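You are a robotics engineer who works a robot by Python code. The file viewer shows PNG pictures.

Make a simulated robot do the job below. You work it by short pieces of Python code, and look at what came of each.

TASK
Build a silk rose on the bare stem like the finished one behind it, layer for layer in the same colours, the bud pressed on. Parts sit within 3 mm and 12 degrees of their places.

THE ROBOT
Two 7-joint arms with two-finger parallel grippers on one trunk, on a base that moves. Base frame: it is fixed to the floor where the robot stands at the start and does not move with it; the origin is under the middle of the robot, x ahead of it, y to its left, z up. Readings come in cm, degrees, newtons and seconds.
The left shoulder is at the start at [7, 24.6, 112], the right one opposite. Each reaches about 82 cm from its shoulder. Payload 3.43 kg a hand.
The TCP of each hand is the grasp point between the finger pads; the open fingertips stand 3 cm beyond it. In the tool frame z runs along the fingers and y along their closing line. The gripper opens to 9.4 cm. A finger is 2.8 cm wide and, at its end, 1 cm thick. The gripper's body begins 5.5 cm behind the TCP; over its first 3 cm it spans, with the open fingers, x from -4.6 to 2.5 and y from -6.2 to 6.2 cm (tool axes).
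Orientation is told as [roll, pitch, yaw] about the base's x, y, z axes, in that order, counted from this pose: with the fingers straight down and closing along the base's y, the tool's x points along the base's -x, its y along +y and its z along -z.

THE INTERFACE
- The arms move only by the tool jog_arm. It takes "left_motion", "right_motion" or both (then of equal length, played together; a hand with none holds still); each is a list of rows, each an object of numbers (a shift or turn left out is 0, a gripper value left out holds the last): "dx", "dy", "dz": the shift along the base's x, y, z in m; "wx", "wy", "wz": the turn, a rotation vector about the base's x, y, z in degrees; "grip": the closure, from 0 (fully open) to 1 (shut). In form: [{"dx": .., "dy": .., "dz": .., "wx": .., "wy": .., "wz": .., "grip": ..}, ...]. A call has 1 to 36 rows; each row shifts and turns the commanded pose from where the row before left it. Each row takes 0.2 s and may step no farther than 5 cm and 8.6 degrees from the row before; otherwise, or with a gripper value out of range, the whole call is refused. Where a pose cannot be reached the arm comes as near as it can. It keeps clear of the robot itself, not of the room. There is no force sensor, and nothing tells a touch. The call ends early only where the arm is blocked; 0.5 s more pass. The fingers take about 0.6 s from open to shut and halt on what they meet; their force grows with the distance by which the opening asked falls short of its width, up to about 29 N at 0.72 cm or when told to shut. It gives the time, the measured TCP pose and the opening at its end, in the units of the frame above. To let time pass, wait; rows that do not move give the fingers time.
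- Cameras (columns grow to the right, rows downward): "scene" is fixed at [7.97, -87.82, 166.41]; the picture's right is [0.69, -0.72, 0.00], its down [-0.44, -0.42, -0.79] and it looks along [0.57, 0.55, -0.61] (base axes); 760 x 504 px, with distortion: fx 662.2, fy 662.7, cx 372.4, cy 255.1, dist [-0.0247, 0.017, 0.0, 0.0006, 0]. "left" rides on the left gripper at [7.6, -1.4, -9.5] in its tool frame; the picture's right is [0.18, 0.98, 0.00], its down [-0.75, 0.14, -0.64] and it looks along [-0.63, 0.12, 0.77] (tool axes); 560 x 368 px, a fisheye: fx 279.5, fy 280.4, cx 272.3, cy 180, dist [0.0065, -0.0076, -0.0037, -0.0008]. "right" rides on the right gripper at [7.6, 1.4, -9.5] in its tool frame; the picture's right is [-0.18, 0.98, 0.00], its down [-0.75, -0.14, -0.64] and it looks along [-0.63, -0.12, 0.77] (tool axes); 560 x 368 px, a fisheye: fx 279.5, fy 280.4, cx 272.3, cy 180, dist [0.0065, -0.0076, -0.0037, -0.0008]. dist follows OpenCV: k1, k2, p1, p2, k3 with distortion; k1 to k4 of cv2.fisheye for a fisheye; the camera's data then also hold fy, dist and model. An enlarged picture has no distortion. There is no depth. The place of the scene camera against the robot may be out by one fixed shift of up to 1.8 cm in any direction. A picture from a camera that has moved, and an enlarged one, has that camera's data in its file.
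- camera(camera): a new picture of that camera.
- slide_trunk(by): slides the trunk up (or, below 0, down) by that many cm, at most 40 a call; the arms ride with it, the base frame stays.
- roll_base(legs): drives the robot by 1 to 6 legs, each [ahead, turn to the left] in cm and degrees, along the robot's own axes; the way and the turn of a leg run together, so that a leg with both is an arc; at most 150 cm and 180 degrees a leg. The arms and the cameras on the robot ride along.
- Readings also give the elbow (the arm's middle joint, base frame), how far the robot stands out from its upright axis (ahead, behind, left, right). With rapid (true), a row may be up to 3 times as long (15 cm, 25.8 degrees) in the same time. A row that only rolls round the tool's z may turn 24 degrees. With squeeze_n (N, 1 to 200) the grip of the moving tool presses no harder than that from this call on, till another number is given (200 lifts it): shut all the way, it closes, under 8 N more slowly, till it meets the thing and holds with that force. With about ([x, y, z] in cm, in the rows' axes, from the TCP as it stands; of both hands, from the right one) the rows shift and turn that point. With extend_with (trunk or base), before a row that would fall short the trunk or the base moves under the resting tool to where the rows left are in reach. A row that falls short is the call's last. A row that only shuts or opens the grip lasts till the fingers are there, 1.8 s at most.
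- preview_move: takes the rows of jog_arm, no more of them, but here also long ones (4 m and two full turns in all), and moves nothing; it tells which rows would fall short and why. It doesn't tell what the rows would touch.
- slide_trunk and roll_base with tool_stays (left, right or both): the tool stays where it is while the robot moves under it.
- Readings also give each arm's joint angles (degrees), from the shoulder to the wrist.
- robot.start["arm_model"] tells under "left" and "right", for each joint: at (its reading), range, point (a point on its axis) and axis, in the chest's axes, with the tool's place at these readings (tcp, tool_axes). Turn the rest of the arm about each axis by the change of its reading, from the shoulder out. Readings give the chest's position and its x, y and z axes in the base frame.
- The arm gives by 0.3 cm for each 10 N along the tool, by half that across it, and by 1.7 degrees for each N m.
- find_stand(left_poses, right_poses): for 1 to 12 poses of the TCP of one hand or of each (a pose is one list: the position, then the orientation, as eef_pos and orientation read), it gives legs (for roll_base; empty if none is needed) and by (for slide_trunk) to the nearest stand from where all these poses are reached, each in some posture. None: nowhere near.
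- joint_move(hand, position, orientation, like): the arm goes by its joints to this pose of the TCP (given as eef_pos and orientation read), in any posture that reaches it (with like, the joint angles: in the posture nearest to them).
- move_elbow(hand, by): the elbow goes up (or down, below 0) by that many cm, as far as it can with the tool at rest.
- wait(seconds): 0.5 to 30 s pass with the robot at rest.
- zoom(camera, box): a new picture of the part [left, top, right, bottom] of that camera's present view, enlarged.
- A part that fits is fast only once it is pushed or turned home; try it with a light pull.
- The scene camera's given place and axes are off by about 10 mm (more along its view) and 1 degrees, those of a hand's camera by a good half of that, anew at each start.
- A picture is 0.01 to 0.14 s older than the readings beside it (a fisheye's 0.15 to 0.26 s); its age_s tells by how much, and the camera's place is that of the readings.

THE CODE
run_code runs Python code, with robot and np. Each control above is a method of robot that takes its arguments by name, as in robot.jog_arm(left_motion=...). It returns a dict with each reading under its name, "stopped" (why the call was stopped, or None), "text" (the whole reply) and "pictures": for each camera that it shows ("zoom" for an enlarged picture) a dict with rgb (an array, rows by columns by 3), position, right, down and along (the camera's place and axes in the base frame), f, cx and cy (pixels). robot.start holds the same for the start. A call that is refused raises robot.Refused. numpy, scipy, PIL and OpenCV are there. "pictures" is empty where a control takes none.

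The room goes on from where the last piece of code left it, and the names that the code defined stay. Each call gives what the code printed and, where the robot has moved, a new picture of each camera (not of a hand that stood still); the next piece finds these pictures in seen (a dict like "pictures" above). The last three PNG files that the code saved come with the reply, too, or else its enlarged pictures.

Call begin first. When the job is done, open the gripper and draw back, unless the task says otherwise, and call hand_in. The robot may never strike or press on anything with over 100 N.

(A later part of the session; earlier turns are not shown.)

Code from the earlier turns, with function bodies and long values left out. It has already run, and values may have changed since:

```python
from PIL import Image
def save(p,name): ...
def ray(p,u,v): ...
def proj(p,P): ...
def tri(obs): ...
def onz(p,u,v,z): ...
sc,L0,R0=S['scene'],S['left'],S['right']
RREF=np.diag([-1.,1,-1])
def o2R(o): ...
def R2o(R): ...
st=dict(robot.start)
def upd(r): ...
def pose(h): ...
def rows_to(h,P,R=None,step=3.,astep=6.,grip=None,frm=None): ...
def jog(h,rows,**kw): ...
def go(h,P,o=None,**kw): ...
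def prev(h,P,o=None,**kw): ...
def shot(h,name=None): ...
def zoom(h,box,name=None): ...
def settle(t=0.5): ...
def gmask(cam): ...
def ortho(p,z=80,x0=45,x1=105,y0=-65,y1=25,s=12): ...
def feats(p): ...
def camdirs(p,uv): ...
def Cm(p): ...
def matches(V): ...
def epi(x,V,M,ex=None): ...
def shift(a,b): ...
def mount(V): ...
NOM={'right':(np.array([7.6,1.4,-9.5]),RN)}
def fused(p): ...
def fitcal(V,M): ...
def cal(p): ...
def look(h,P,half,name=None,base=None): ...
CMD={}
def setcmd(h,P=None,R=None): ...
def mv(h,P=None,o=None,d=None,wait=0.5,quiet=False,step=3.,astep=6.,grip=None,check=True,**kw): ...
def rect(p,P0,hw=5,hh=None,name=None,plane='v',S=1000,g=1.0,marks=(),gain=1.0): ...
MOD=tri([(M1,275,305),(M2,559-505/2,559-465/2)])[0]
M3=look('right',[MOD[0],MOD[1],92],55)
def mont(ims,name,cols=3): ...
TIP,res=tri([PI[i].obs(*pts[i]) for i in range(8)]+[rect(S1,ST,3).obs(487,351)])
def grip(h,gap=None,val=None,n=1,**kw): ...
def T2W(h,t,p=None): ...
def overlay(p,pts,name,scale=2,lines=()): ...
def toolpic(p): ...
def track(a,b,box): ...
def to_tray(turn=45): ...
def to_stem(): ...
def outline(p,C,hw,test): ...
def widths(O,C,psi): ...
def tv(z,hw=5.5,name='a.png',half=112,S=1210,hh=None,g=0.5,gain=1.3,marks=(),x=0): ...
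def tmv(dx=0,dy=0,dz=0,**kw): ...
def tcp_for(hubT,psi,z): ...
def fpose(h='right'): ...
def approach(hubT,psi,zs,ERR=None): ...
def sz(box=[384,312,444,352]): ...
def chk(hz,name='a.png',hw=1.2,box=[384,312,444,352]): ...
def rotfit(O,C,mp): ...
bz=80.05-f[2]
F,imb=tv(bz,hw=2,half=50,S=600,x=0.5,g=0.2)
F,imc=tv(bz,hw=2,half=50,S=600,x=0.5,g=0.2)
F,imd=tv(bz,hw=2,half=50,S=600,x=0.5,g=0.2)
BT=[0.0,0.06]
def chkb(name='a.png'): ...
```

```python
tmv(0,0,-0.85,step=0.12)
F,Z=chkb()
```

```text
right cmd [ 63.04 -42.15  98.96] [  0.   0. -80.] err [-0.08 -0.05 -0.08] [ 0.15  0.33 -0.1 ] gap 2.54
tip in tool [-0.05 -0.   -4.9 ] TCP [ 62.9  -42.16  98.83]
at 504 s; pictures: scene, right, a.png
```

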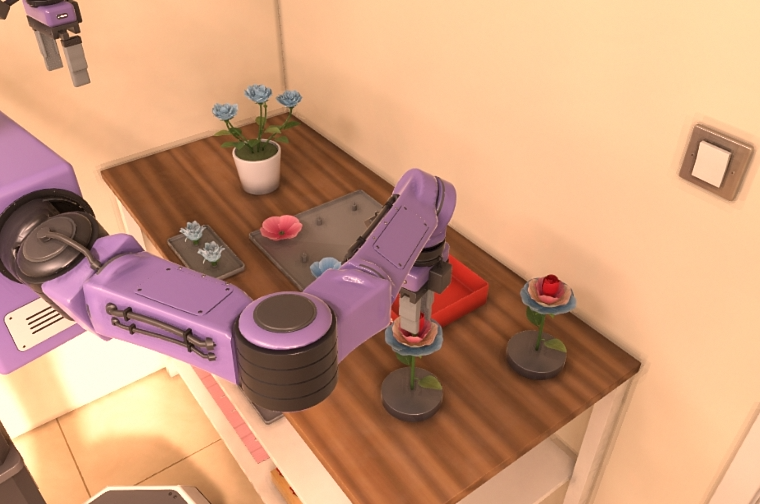

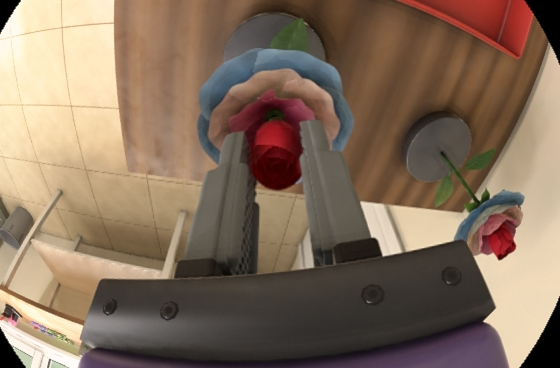

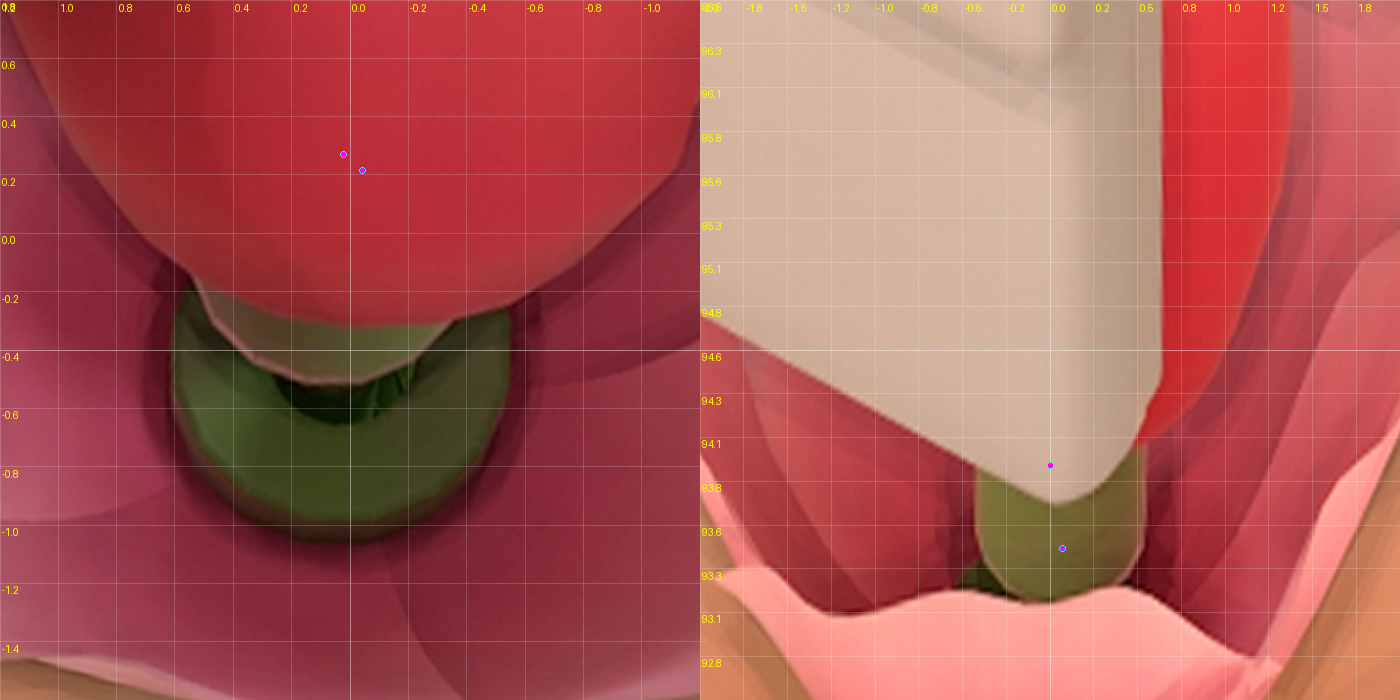

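```python
SB=[374,295,454,348]
Zr=zoom('scene',SB,'b.png')
def probe():
    Z=zoom('scene',SB);f,_=fpose()
    F=look('right',T2W('right',[0,0,-bz+0.5]),40);a=rect(toolpic(F),[-0.2,0,bz],1.2,plane='h',S=480,g=0.2,gain=1.5)
    return Z,a,f
Z,a,f=probe();ims=[a];Zs_=[Z]
for d in [(-0.02,-0.04,-0.25),(0,0,-0.2),(0,0,-0.2)]:
    tmv(*d,step=0.1,quiet=True);Z,a,f=probe();ims.append(a);Zs_.append(Z)
    print(CMD['right'][0],f,'finger',track(Zr,Z,(240,100,420,260))[0],'flower',track(Zr,Z,(100,380,300,490))[0],st['right_finger_gap'])
mont(ims,'a.png',4);save(Z,'c.png')
```

```text
[ 63.   -42.14  98.71] [ 62.95 -42.16  98.54] finger [ 0.6  11.96] flower [ 0.03 -0.02] 2.53
[ 63.   -42.14  98.51] [ 62.96 -42.16  98.35] finger [ 0.85 22.05] flower [ 0.07 -0.05] 2.54
[ 63.   -42.14  98.31] [ 62.97 -42.19  98.3 ] finger [ 0.42 26.73] flower [-0.69 -1.3 ] 2.54
at 508 s; pictures: scene, right, b.png, a.png, c.png
```

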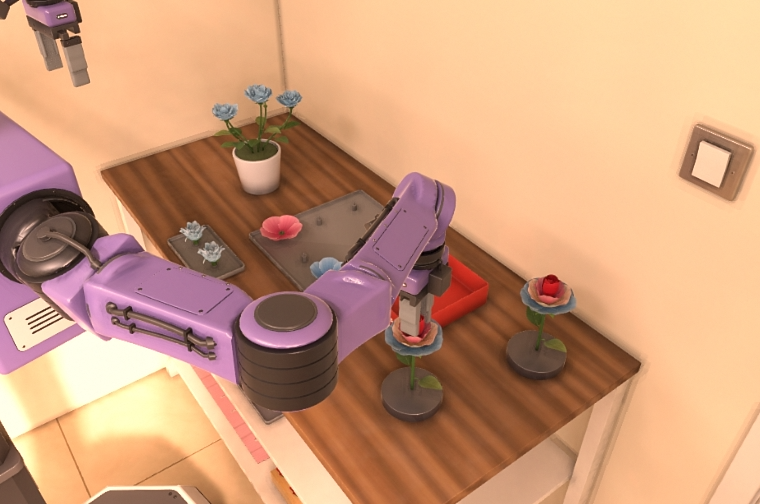

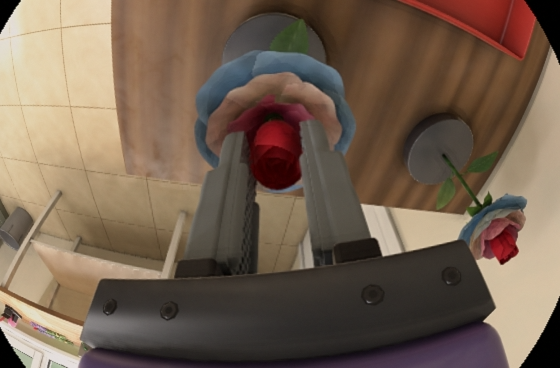

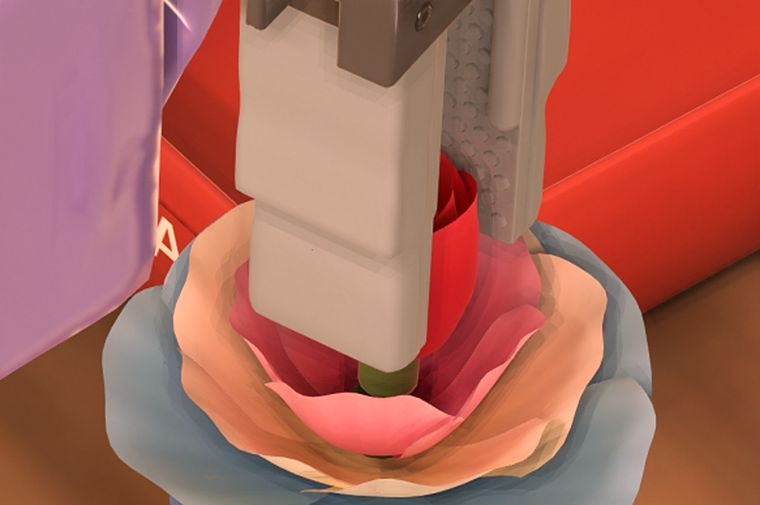

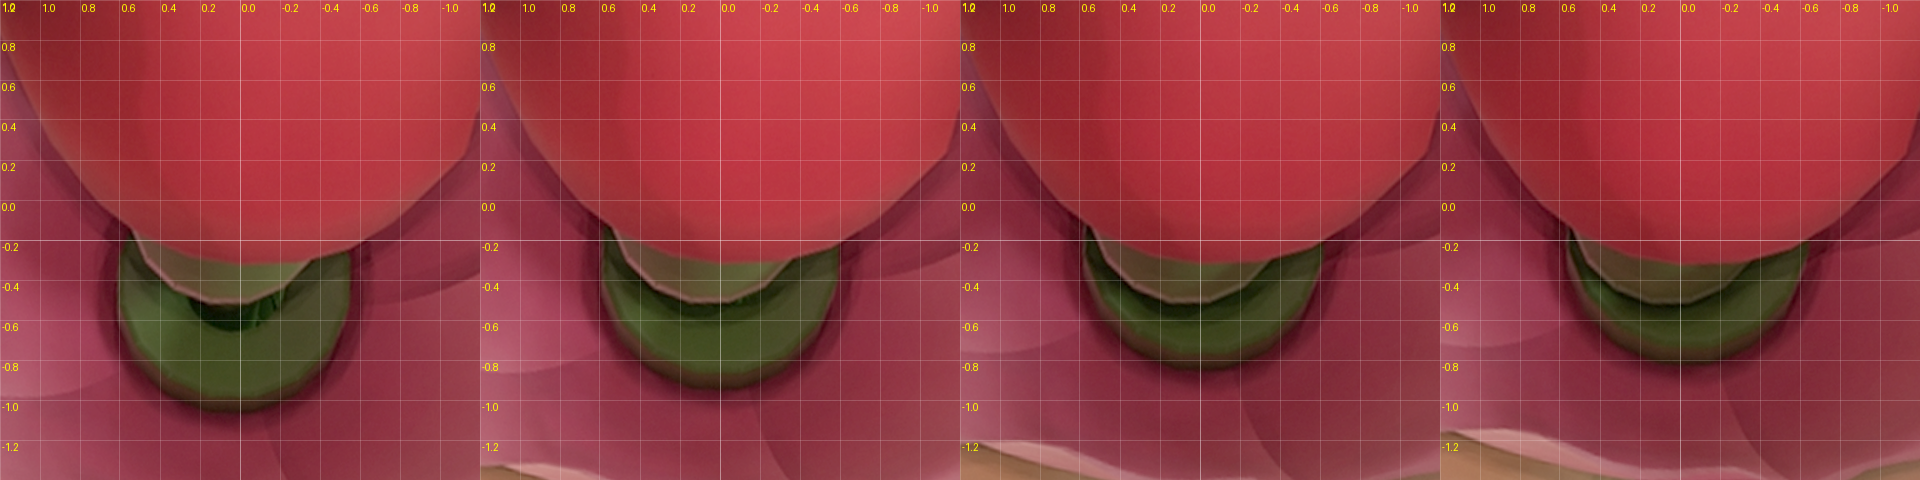

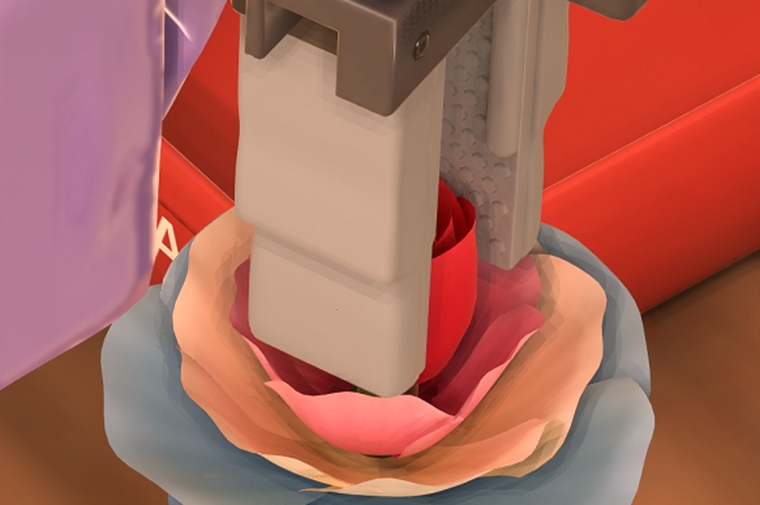

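```python
tmv(0,0,0.15,quiet=True)
grip('right',3.2,squeeze_n=30)
tmv(0,0,1.0,step=0.25)
tmv(0,0,4,step=1)
Zq=zoom('scene',SB,'b.png');print('flower',track(Zr,Zq,(100,380,300,490))[0])
def sideview(C,az,dist=27,z=97.5,half=58):
    # level camera looking along azimuth az at C
    psi=az+7; d=np.array([np.cos(np.radians(az)),np.sin(np.radians(az)),0])
    R=o2R([0,-50,psi]);cam=np.array([C[0],C[1],z])-d*dist
    return cam-R@np.array([7.6,1.4,-9.5]),R
print(sideview(TIP,-68,28),sideview(MOD,-68,28))
```

```text
gap 3.24
right cmd [ 63.   -42.14  99.46] [  0.   0. -80.] err [-0.06 -0.06 -0.14] [ 0.15  0.33 -0.1 ] gap 3.24
right cmd [ 63.   -42.14 103.46] [  0.   0. -80.] err [-0.04 -0.02  0.03] [ 0.05  0.31 -0.1 ] gap 3.24
flower [-1.43  0.09]
(array([ 57.04, -27.45,  97.22]), array([[-0.31,  0.87,  0.37],
       [ 0.56,  0.48, -0.67],
       [-0.77,  0.  , -0.64]])) (array([ 79.04, -37.51,  97.22]), array([[-0.31,  0.87,  0.37],
       [ 0.56,  0.48, -0.67],
       [-0.77,  0.  , -0.64]]))
at 513 s; pictures: scene, right, b.png
```

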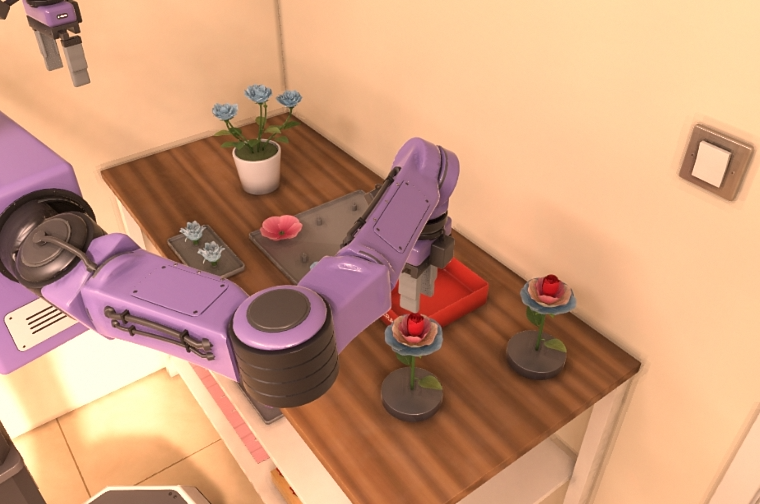

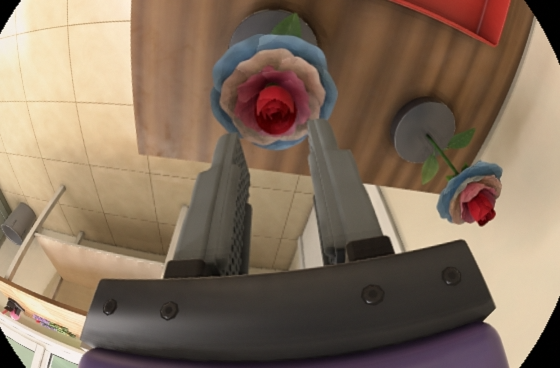

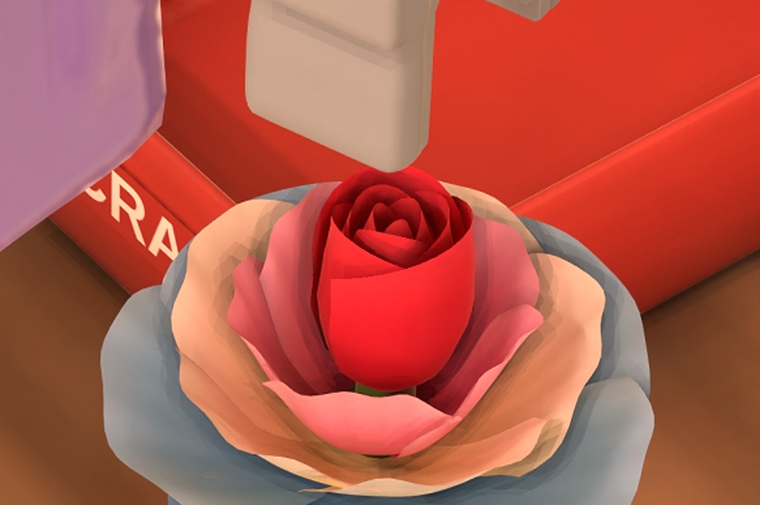

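```python
mv('right',None,[0,0,28],astep=8)
grip('right',val=1,squeeze_n=20)
setcmd('left')
mv('left',[52,0,112],[0,-30,-45],step=3,astep=6);print(st['left_elbow'])
mv('left',[55,-22,97],[0,-50,-62],step=2,astep=5);print(st['left_elbow'])
NOM['left']=(np.array([7.6,-1.4,-9.5]),None)
bl=shot('left');print(bl['position'],proj(bl,TIP),proj(bl,MOD))
L1=look('left',[TIP[0],TIP[1],93.5],52,base=bl)
rect(L1,[TIP[0],TIP[1],93.5],5,name='a.png',g=0.5,gain=1.3)
rect(M3,[MOD[0],MOD[1],93.5],5,name='b.png',g=0.5,gain=1.3)
```

```text
right cmd [ 63.   -42.14 103.46] [ 0.  0. 28.] err [-0.03 -0.06 -0.11] [-0.14  0.04 -0.2 ] gap 3.24
gap 0.01
left cmd [ 52.   0. 112.] [  0. -30. -45.] err [ 0.03  0.18 -0.04] [-0.12  0.12  0.1 ] gap 9.4
[44.22, 39.71, 134.35]
left cmd [ 55. -22.  97.] [  0. -50. -62.] err [-0.24  0.02 -0.06] [-0.15  0.07  0.15] gap 9.4
[52.88, 22.15, 120.84]
[ 47.89 -11.77  97.32] [234.39 147.82] [308.61 185.82]
at 526 s; pictures: scene, right, left, a.png, b.png
```

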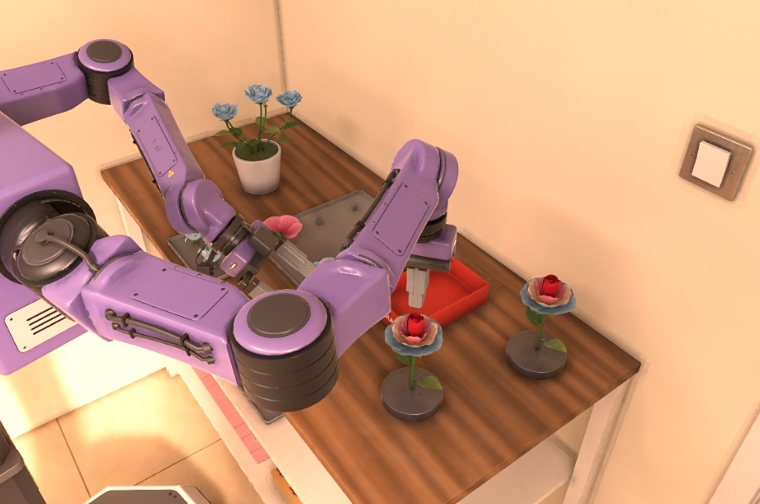

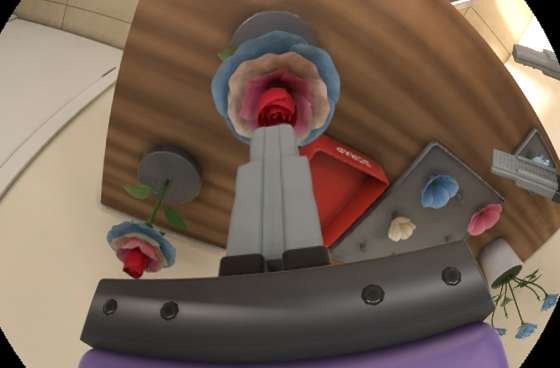

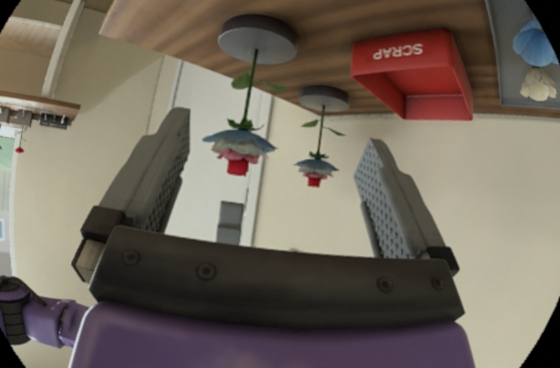

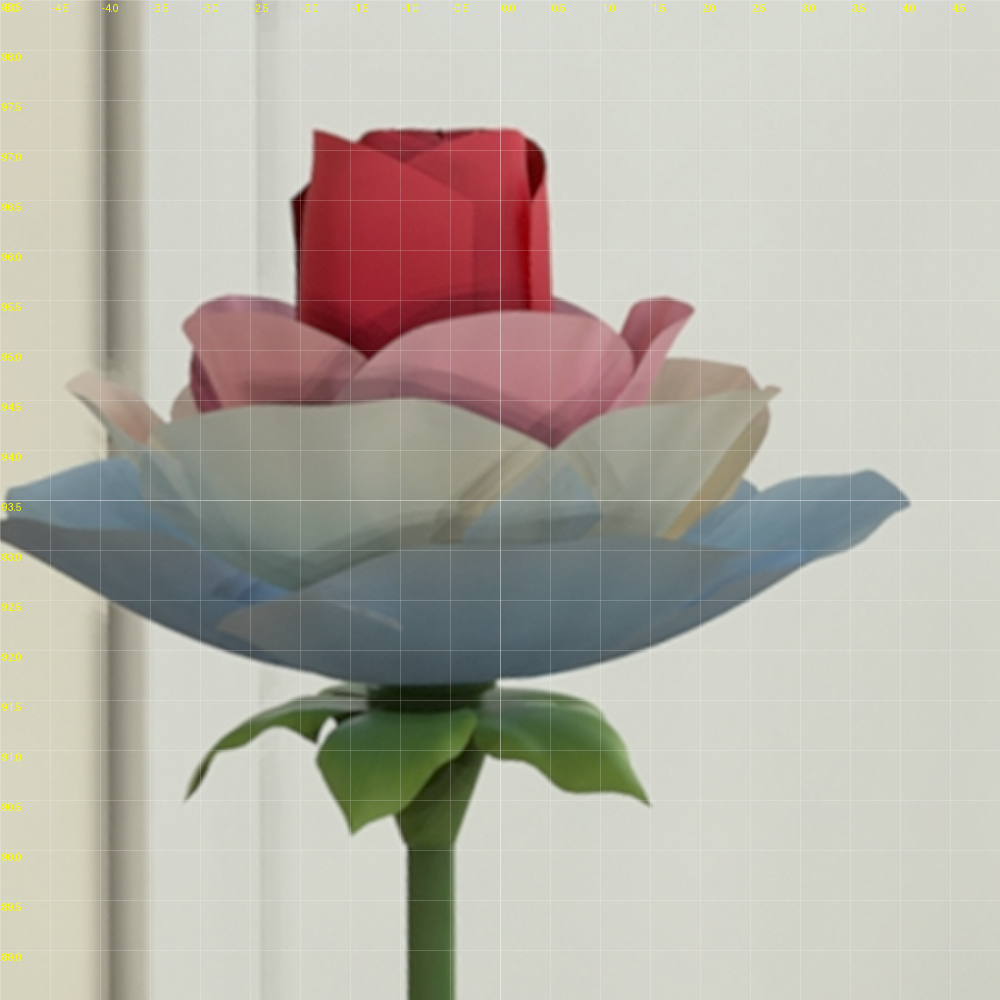

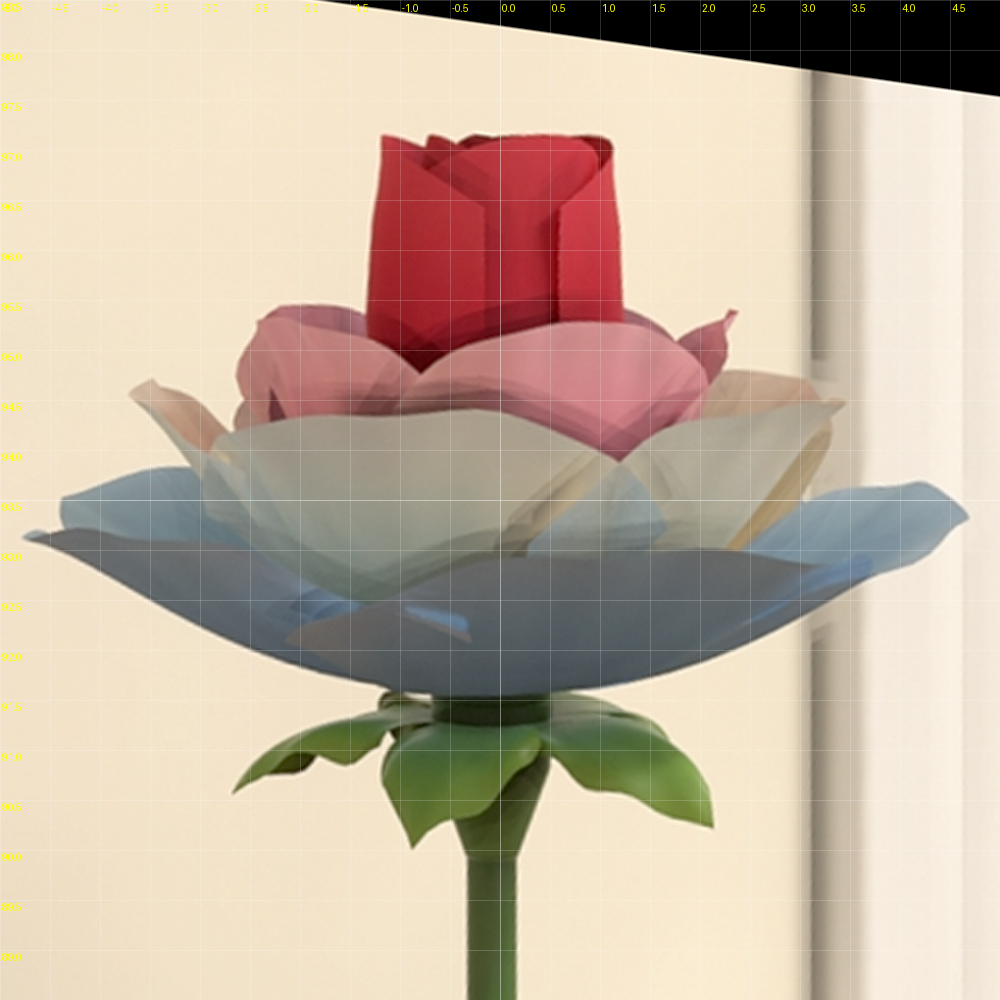

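```python
mv('right',[62.95,-42.07,100.5],step=0.7)
Cv=[TIP[0]+0.6,TIP[1]+0.3,95]
def lv():
    p=look('left',Cv,45,base=bl);return rect(p,Cv,4.5,S=900,g=0)
def trk(a,b,box): return track({'rgb':np.array(a)},{'rgb':np.array(b)},box)[0]/100
A0=lv();A0.save('a.png');print(fpose()[0])
```

```text
right cmd [ 62.95 -42.07 100.5 ] [ 0.  0. 28.] err [-0.08 -0.13 -0.23] [-0.05  0.09 -0.2 ] gap 0.01
[ 62.94 -42.17 100.26]
at 528 s; pictures: scene, right, a.png
```

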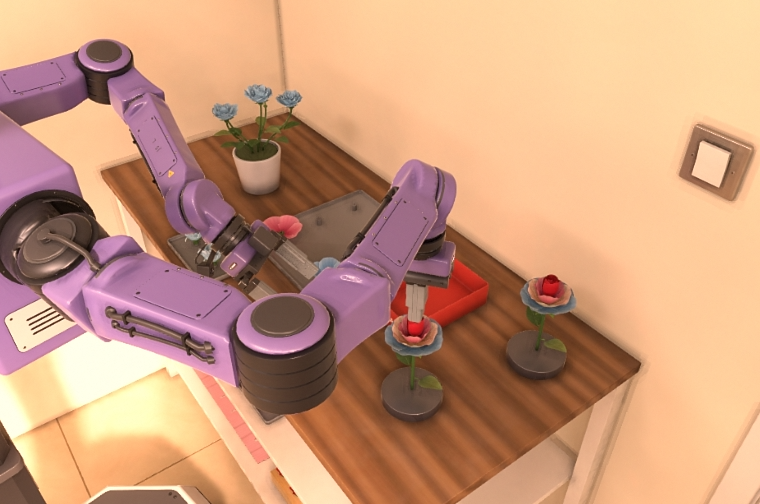

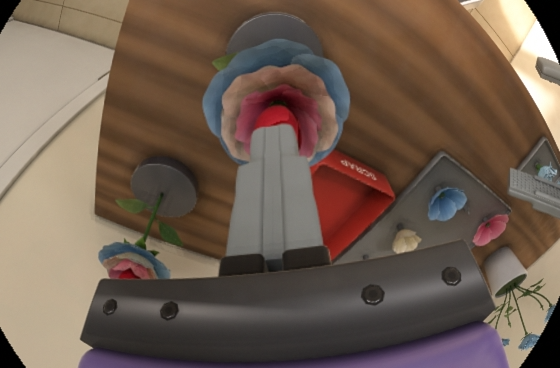

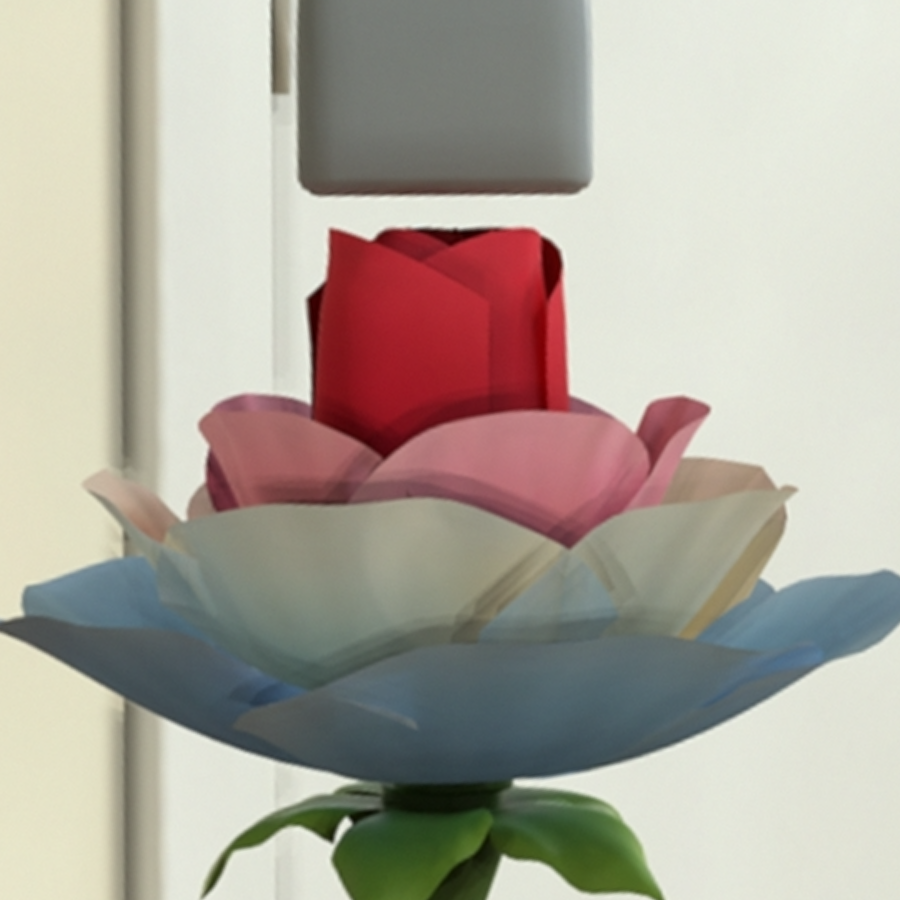

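```python
def rep(tag):
    A=lv();print(tag,'finger',trk(A0,A,(280,100,610,200)),'bud',trk(A0,A,(300,250,580,390)),'pink',trk(A0,A,(190,415,720,490)),'blue',trk(A0,A,(200,640,800,770)),'calyx',trk(A0,A,(300,790,600,870)),'z',fpose()[0][2]);return A
np.set_printoptions(precision=3)
for z in (100.15,100.0,99.85,99.7):
    mv('right',[62.93,-42.07,z],step=0.1,quiet=True);A=rep(z)
A.save('a.png')
```

```text
100.15 finger [0.022 0.262] bud [-0.005 -0.001] pink [-0.006 -0.002] blue [-0.006 -0.001] calyx [-0.006 -0.001] z 100.03150917205167
100.0 finger [0.049 0.313] bud [0.02  0.005] pink [0.017 0.034] blue [0.014 0.006] calyx [0.003 0.001] z 99.98947844058635
99.85 finger [0.046 0.289] bud [ 0.019 -0.026] pink [-0.002  0.003] blue [-0.     0.004] calyx [-0.004  0.004] z 100.01577038590142
99.7 finger [-0.029  0.277] bud [-0.043 -0.04 ] pink [-0.064 -0.017] blue [-0.07  -0.024] calyx [-0.069 -0.025] z 100.01077038590142
at 533 s; pictures: scene, right, a.png
```

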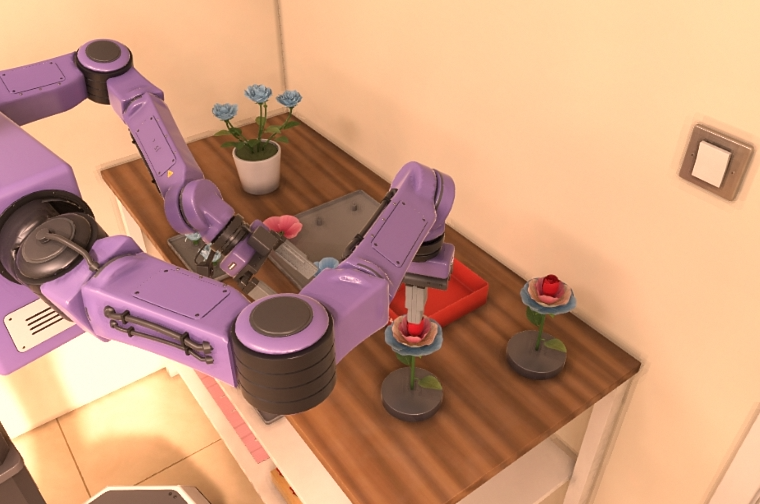

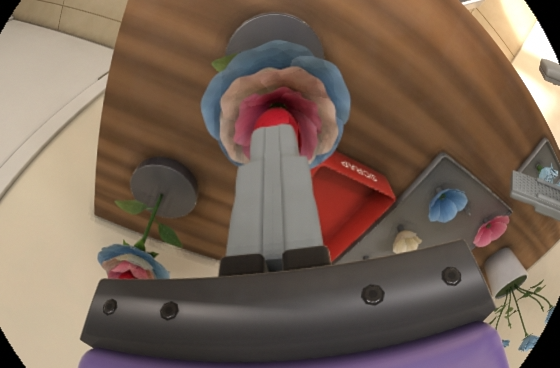

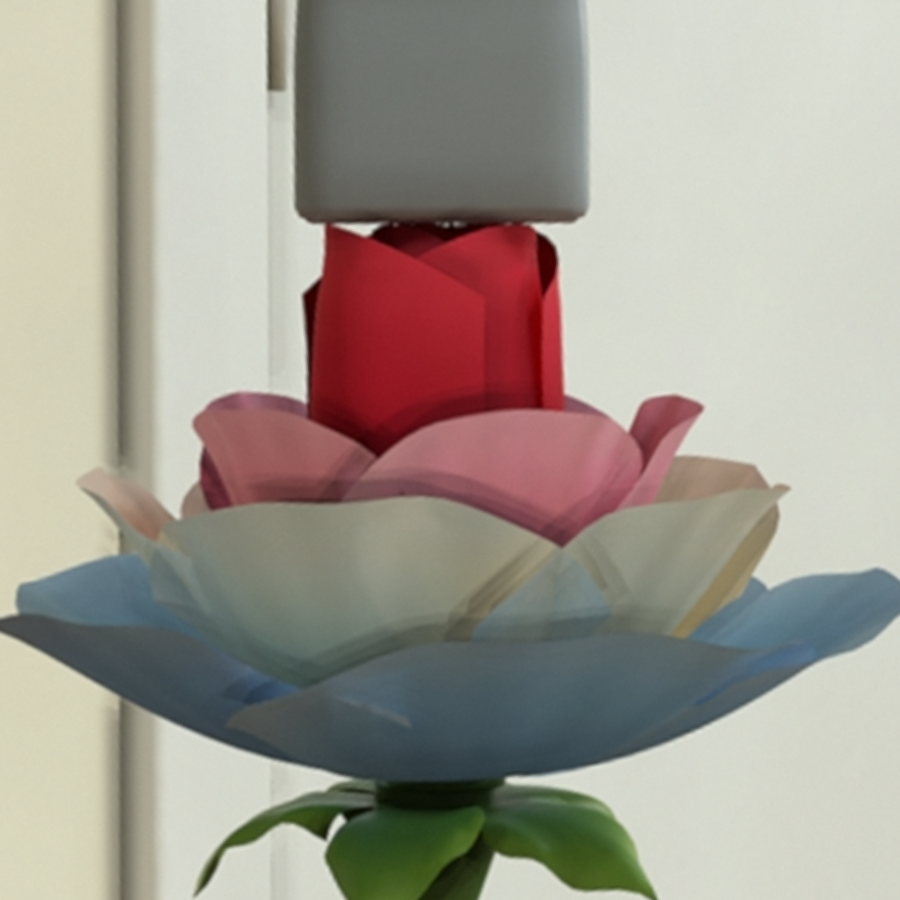

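```python
mv('right',[62.93,-42.07,101.0],step=0.2,quiet=True);A1=rep('released')
grip('right',3.4,squeeze_n=20)
mv('right',[62.93,-42.07,98.9],step=0.4);A2=rep('around')
grip('right',val=1,squeeze_n=1);settle(2);print(st['right_finger_gap']);A3=rep('gripped');A3.save('a.png')
Zp=zoom('scene',SB,'b.png')
```

```text
released finger [ 0.013 -0.503] bud [0.081 0.043] pink [0.044 0.118] blue [0.048 0.121] calyx [0.037 0.121] z 100.92278662927767
gap 3.37
right cmd [ 62.93 -42.07  98.9 ] [ 0.  0. 28.] err [-0.03 -0.07 -0.16] [-0.047  0.088 -0.2  ] gap 3.37
around finger [0.001 0.163] bud [ 0.404 -0.321] pink [0.05  0.114] blue [0.051 0.119] calyx [0.041 0.119] z 98.71150917205166
gap 2.53
2.57
gripped finger [0.041 0.148] bud [ 0.417 -0.383] pink [0.042 0.115] blue [0.041 0.116] calyx [0.037 0.116] z 98.72278662927766
at 542 s; pictures: scene, right, a.png, b.png
```

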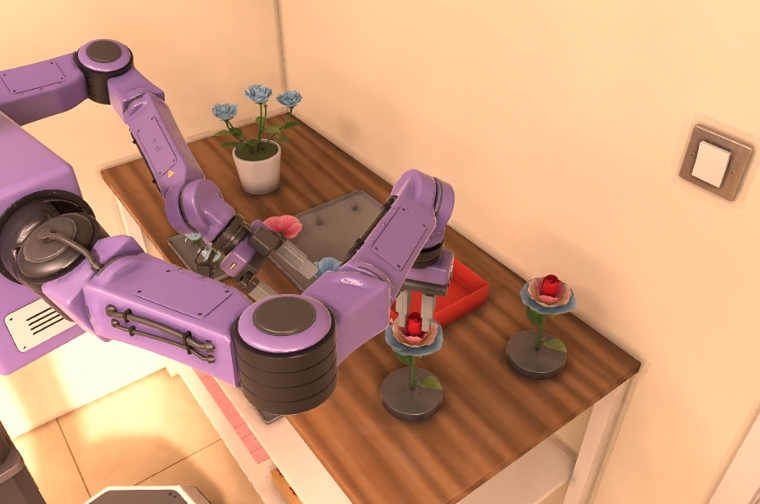

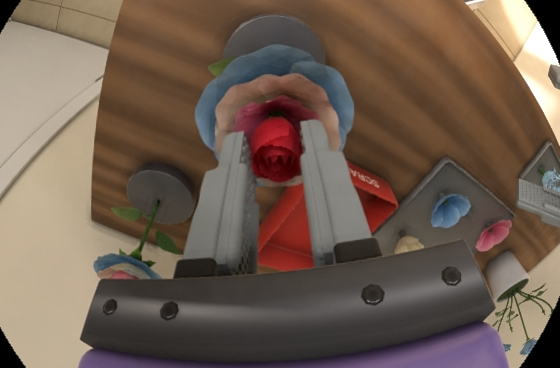

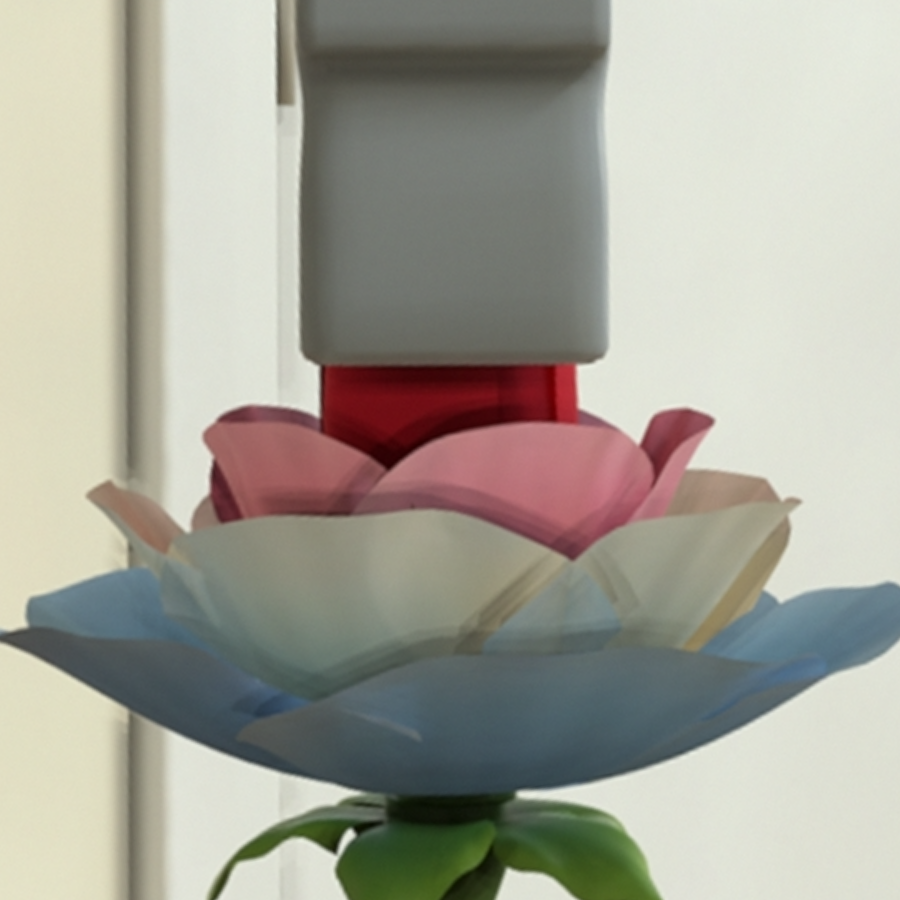

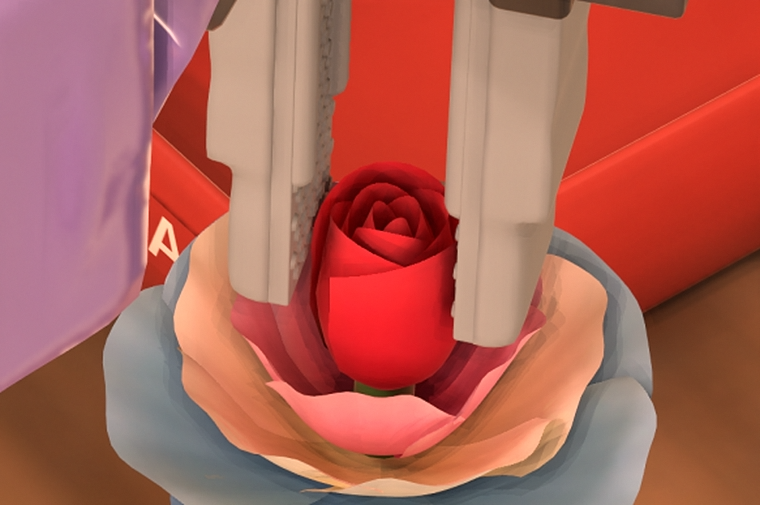

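```python
Zb0=zoom('scene',[374,370,454,423])
for k in range(2):
    mv('right',d=[0,0,0.2],step=0.1,quiet=True)
    Z=zoom('scene',SB,'b.png');Zb1=zoom('scene',[374,370,454,423])
    print('finger',track(Zp,Z,(455,150,560,300))[0],'bud',track(Zp,Z,(335,190,440,300))[0],'petals',track(Zp,Z,(110,380,300,490))[0],'stand',track(Zb0,Zb1,(100,300,600,490))[0],st['right_finger_gap'])
```

```text
finger [ 4.914 -0.096] bud [ 4.856 -0.111] petals [ 5.147 -0.142] stand [ 1.237 -0.514] 2.57
finger [ 9.928 -6.631] bud [ 8.927 -5.272] petals [ 8.83  -4.783] stand [ 5.377 -3.513] 2.58
at 545 s; pictures: scene, b.png
```

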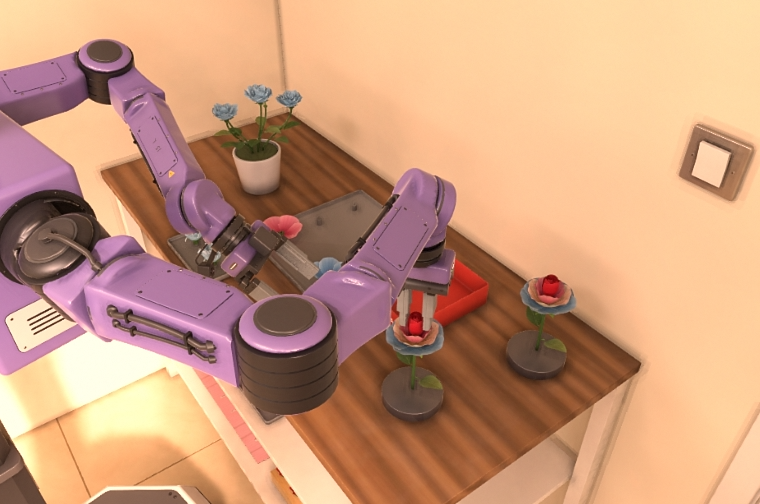

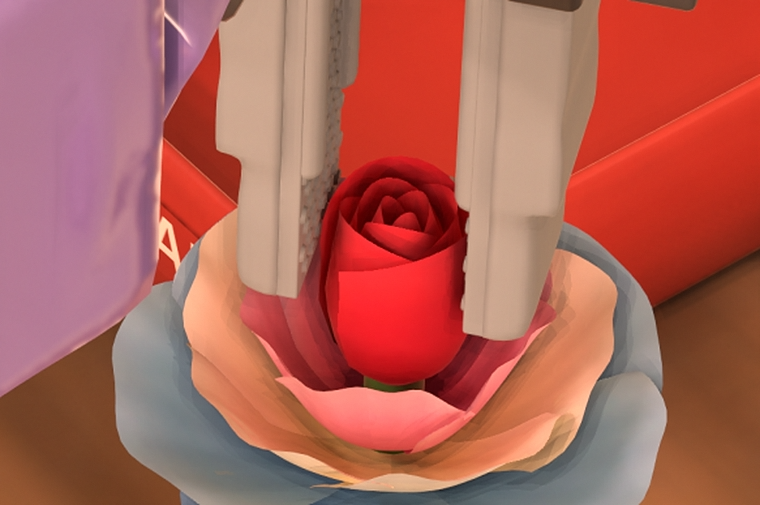

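```python
mv('right',d=[0,0,-0.4],step=0.1,quiet=True)
Zb1=zoom('scene',[374,370,454,423]);print('stand',track(Zb0,Zb1,(100,300,600,490))[0])
grip('right',4.0,squeeze_n=10)
mv('right',d=[0,0,2.5],step=0.4)
mv('right',d=[0,0,6],step=1.5)
grip('right',val=0,squeeze_n=200)
Zb1=zoom('scene',[374,370,454,423]);print('stand',track(Zb0,Zb1,(100,300,600,490))[0])
bl=shot('left')
L2=look('left',[TIP[0]+0.6,TIP[1]+0.3,93.5],52,base=bl)
L3=look('left',[MOD[0]+0.9,MOD[1]+0.9,93.5],40,base=bl)
mont([rect(L2,[TIP[0]+0.6,TIP[1]+0.3,93.5],5,g=0.5,gain=1.3,S=900),rect(L3,[MOD[0]+0.9,MOD[1]+0.9,93.5],5,g=0.5,gain=1.3,S=900)],'a.png',2)
T1=look('right',[TIP[0],TIP[1],94],60)
rect(T1,[TIP[0],TIP[1],94.5],5.5,plane='h',name='b.png',gain=1.2,S=880)
```

```text
stand [8.241 1.698]
gap 4.08
right cmd [ 62.93 -42.07 101.4 ] [ 0.  0. 28.] err [-0.1  -0.11 -0.02] [-0.135  0.041 -0.1  ] gap 4.08
right cmd [ 62.93 -42.07 107.4 ] [ 0.  0. 28.] err [-0.15 -0.18 -0.09] [-0.135  0.041 -0.1  ] gap 4.08
gap 9.41
stand [10.339  3.308]
at 553 s; pictures: scene, right, a.png, b.png
```

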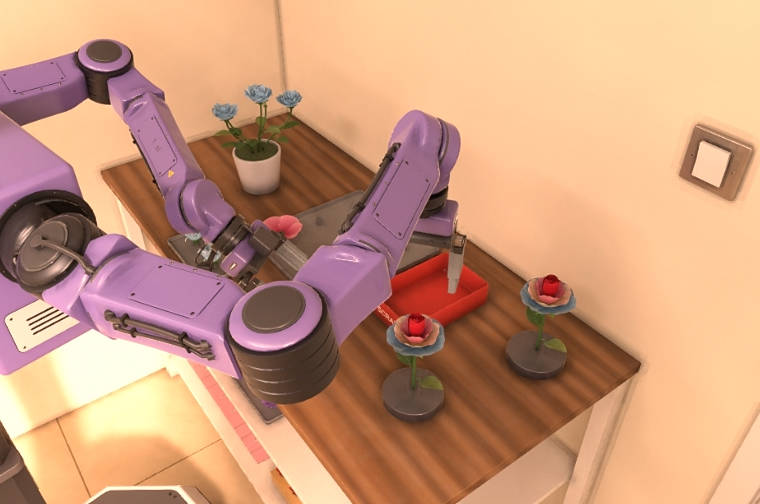

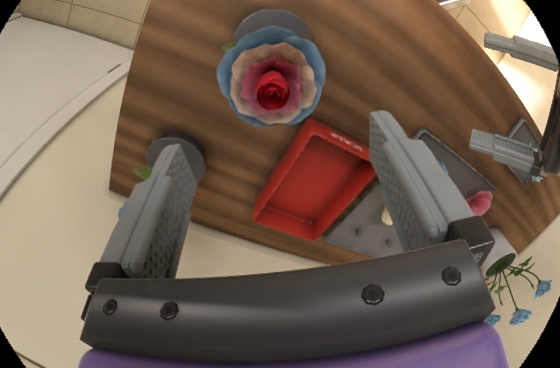

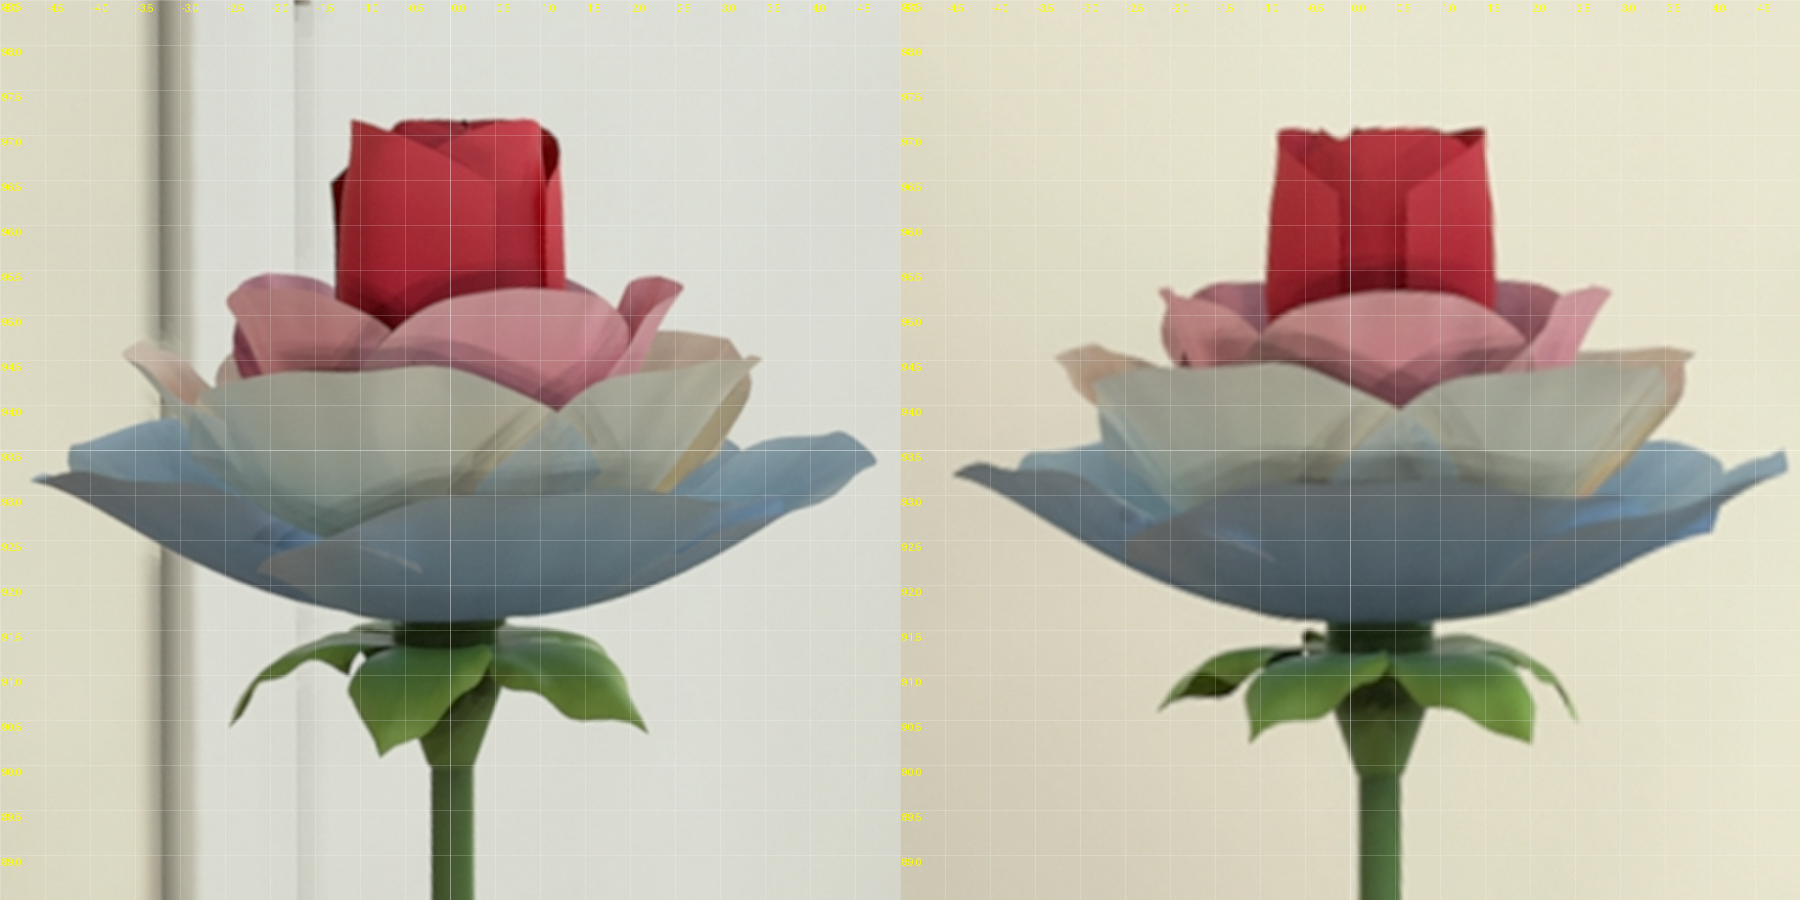

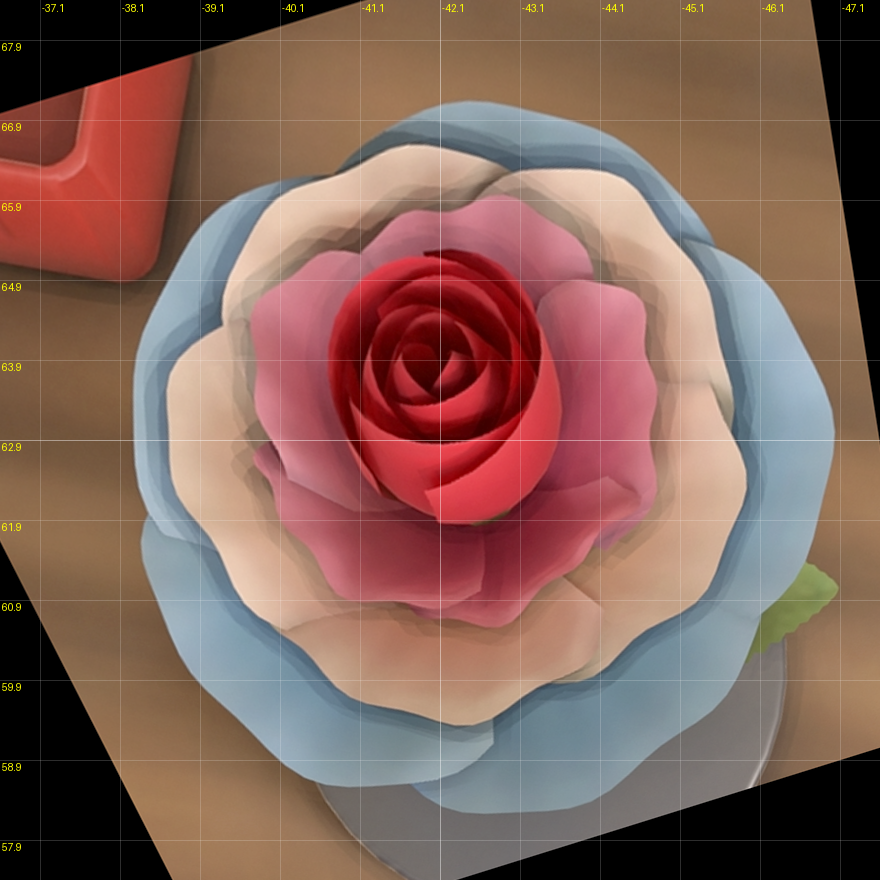

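```python
mv('left',[52,0,112],[0,-30,-45],step=2.5,astep=6)
mv('left',[48,28,120],[0,0,0])
mv('right',[60,-36,120],[0,0,0])
settle(2)
Z=zoom('scene',[360,255,600,425],'a.png')
mont([Image.fromarray(sc['rgb']),Image.fromarray(shot('scene')['rgb'])],'b.png',2)
```

```text
left cmd [ 52.   0. 112.] [  0. -30. -45.] err [ 0.    0.06 -0.04] [-0.193  0.052 -0.   ] gap 9.4
left cmd [ 48.  28. 120.] [0. 0. 0.] err [ 0.01  0.16 -0.01] [-0.1  0.  -0.3] gap 9.4
right cmd [ 60. -36. 120.] [0. 0. 0.] err [-0.07 -0.03 -0.14] [0.  0.  0.1] gap 9.41
at 564 s; pictures: scene, right, left, a.png, b.png
```

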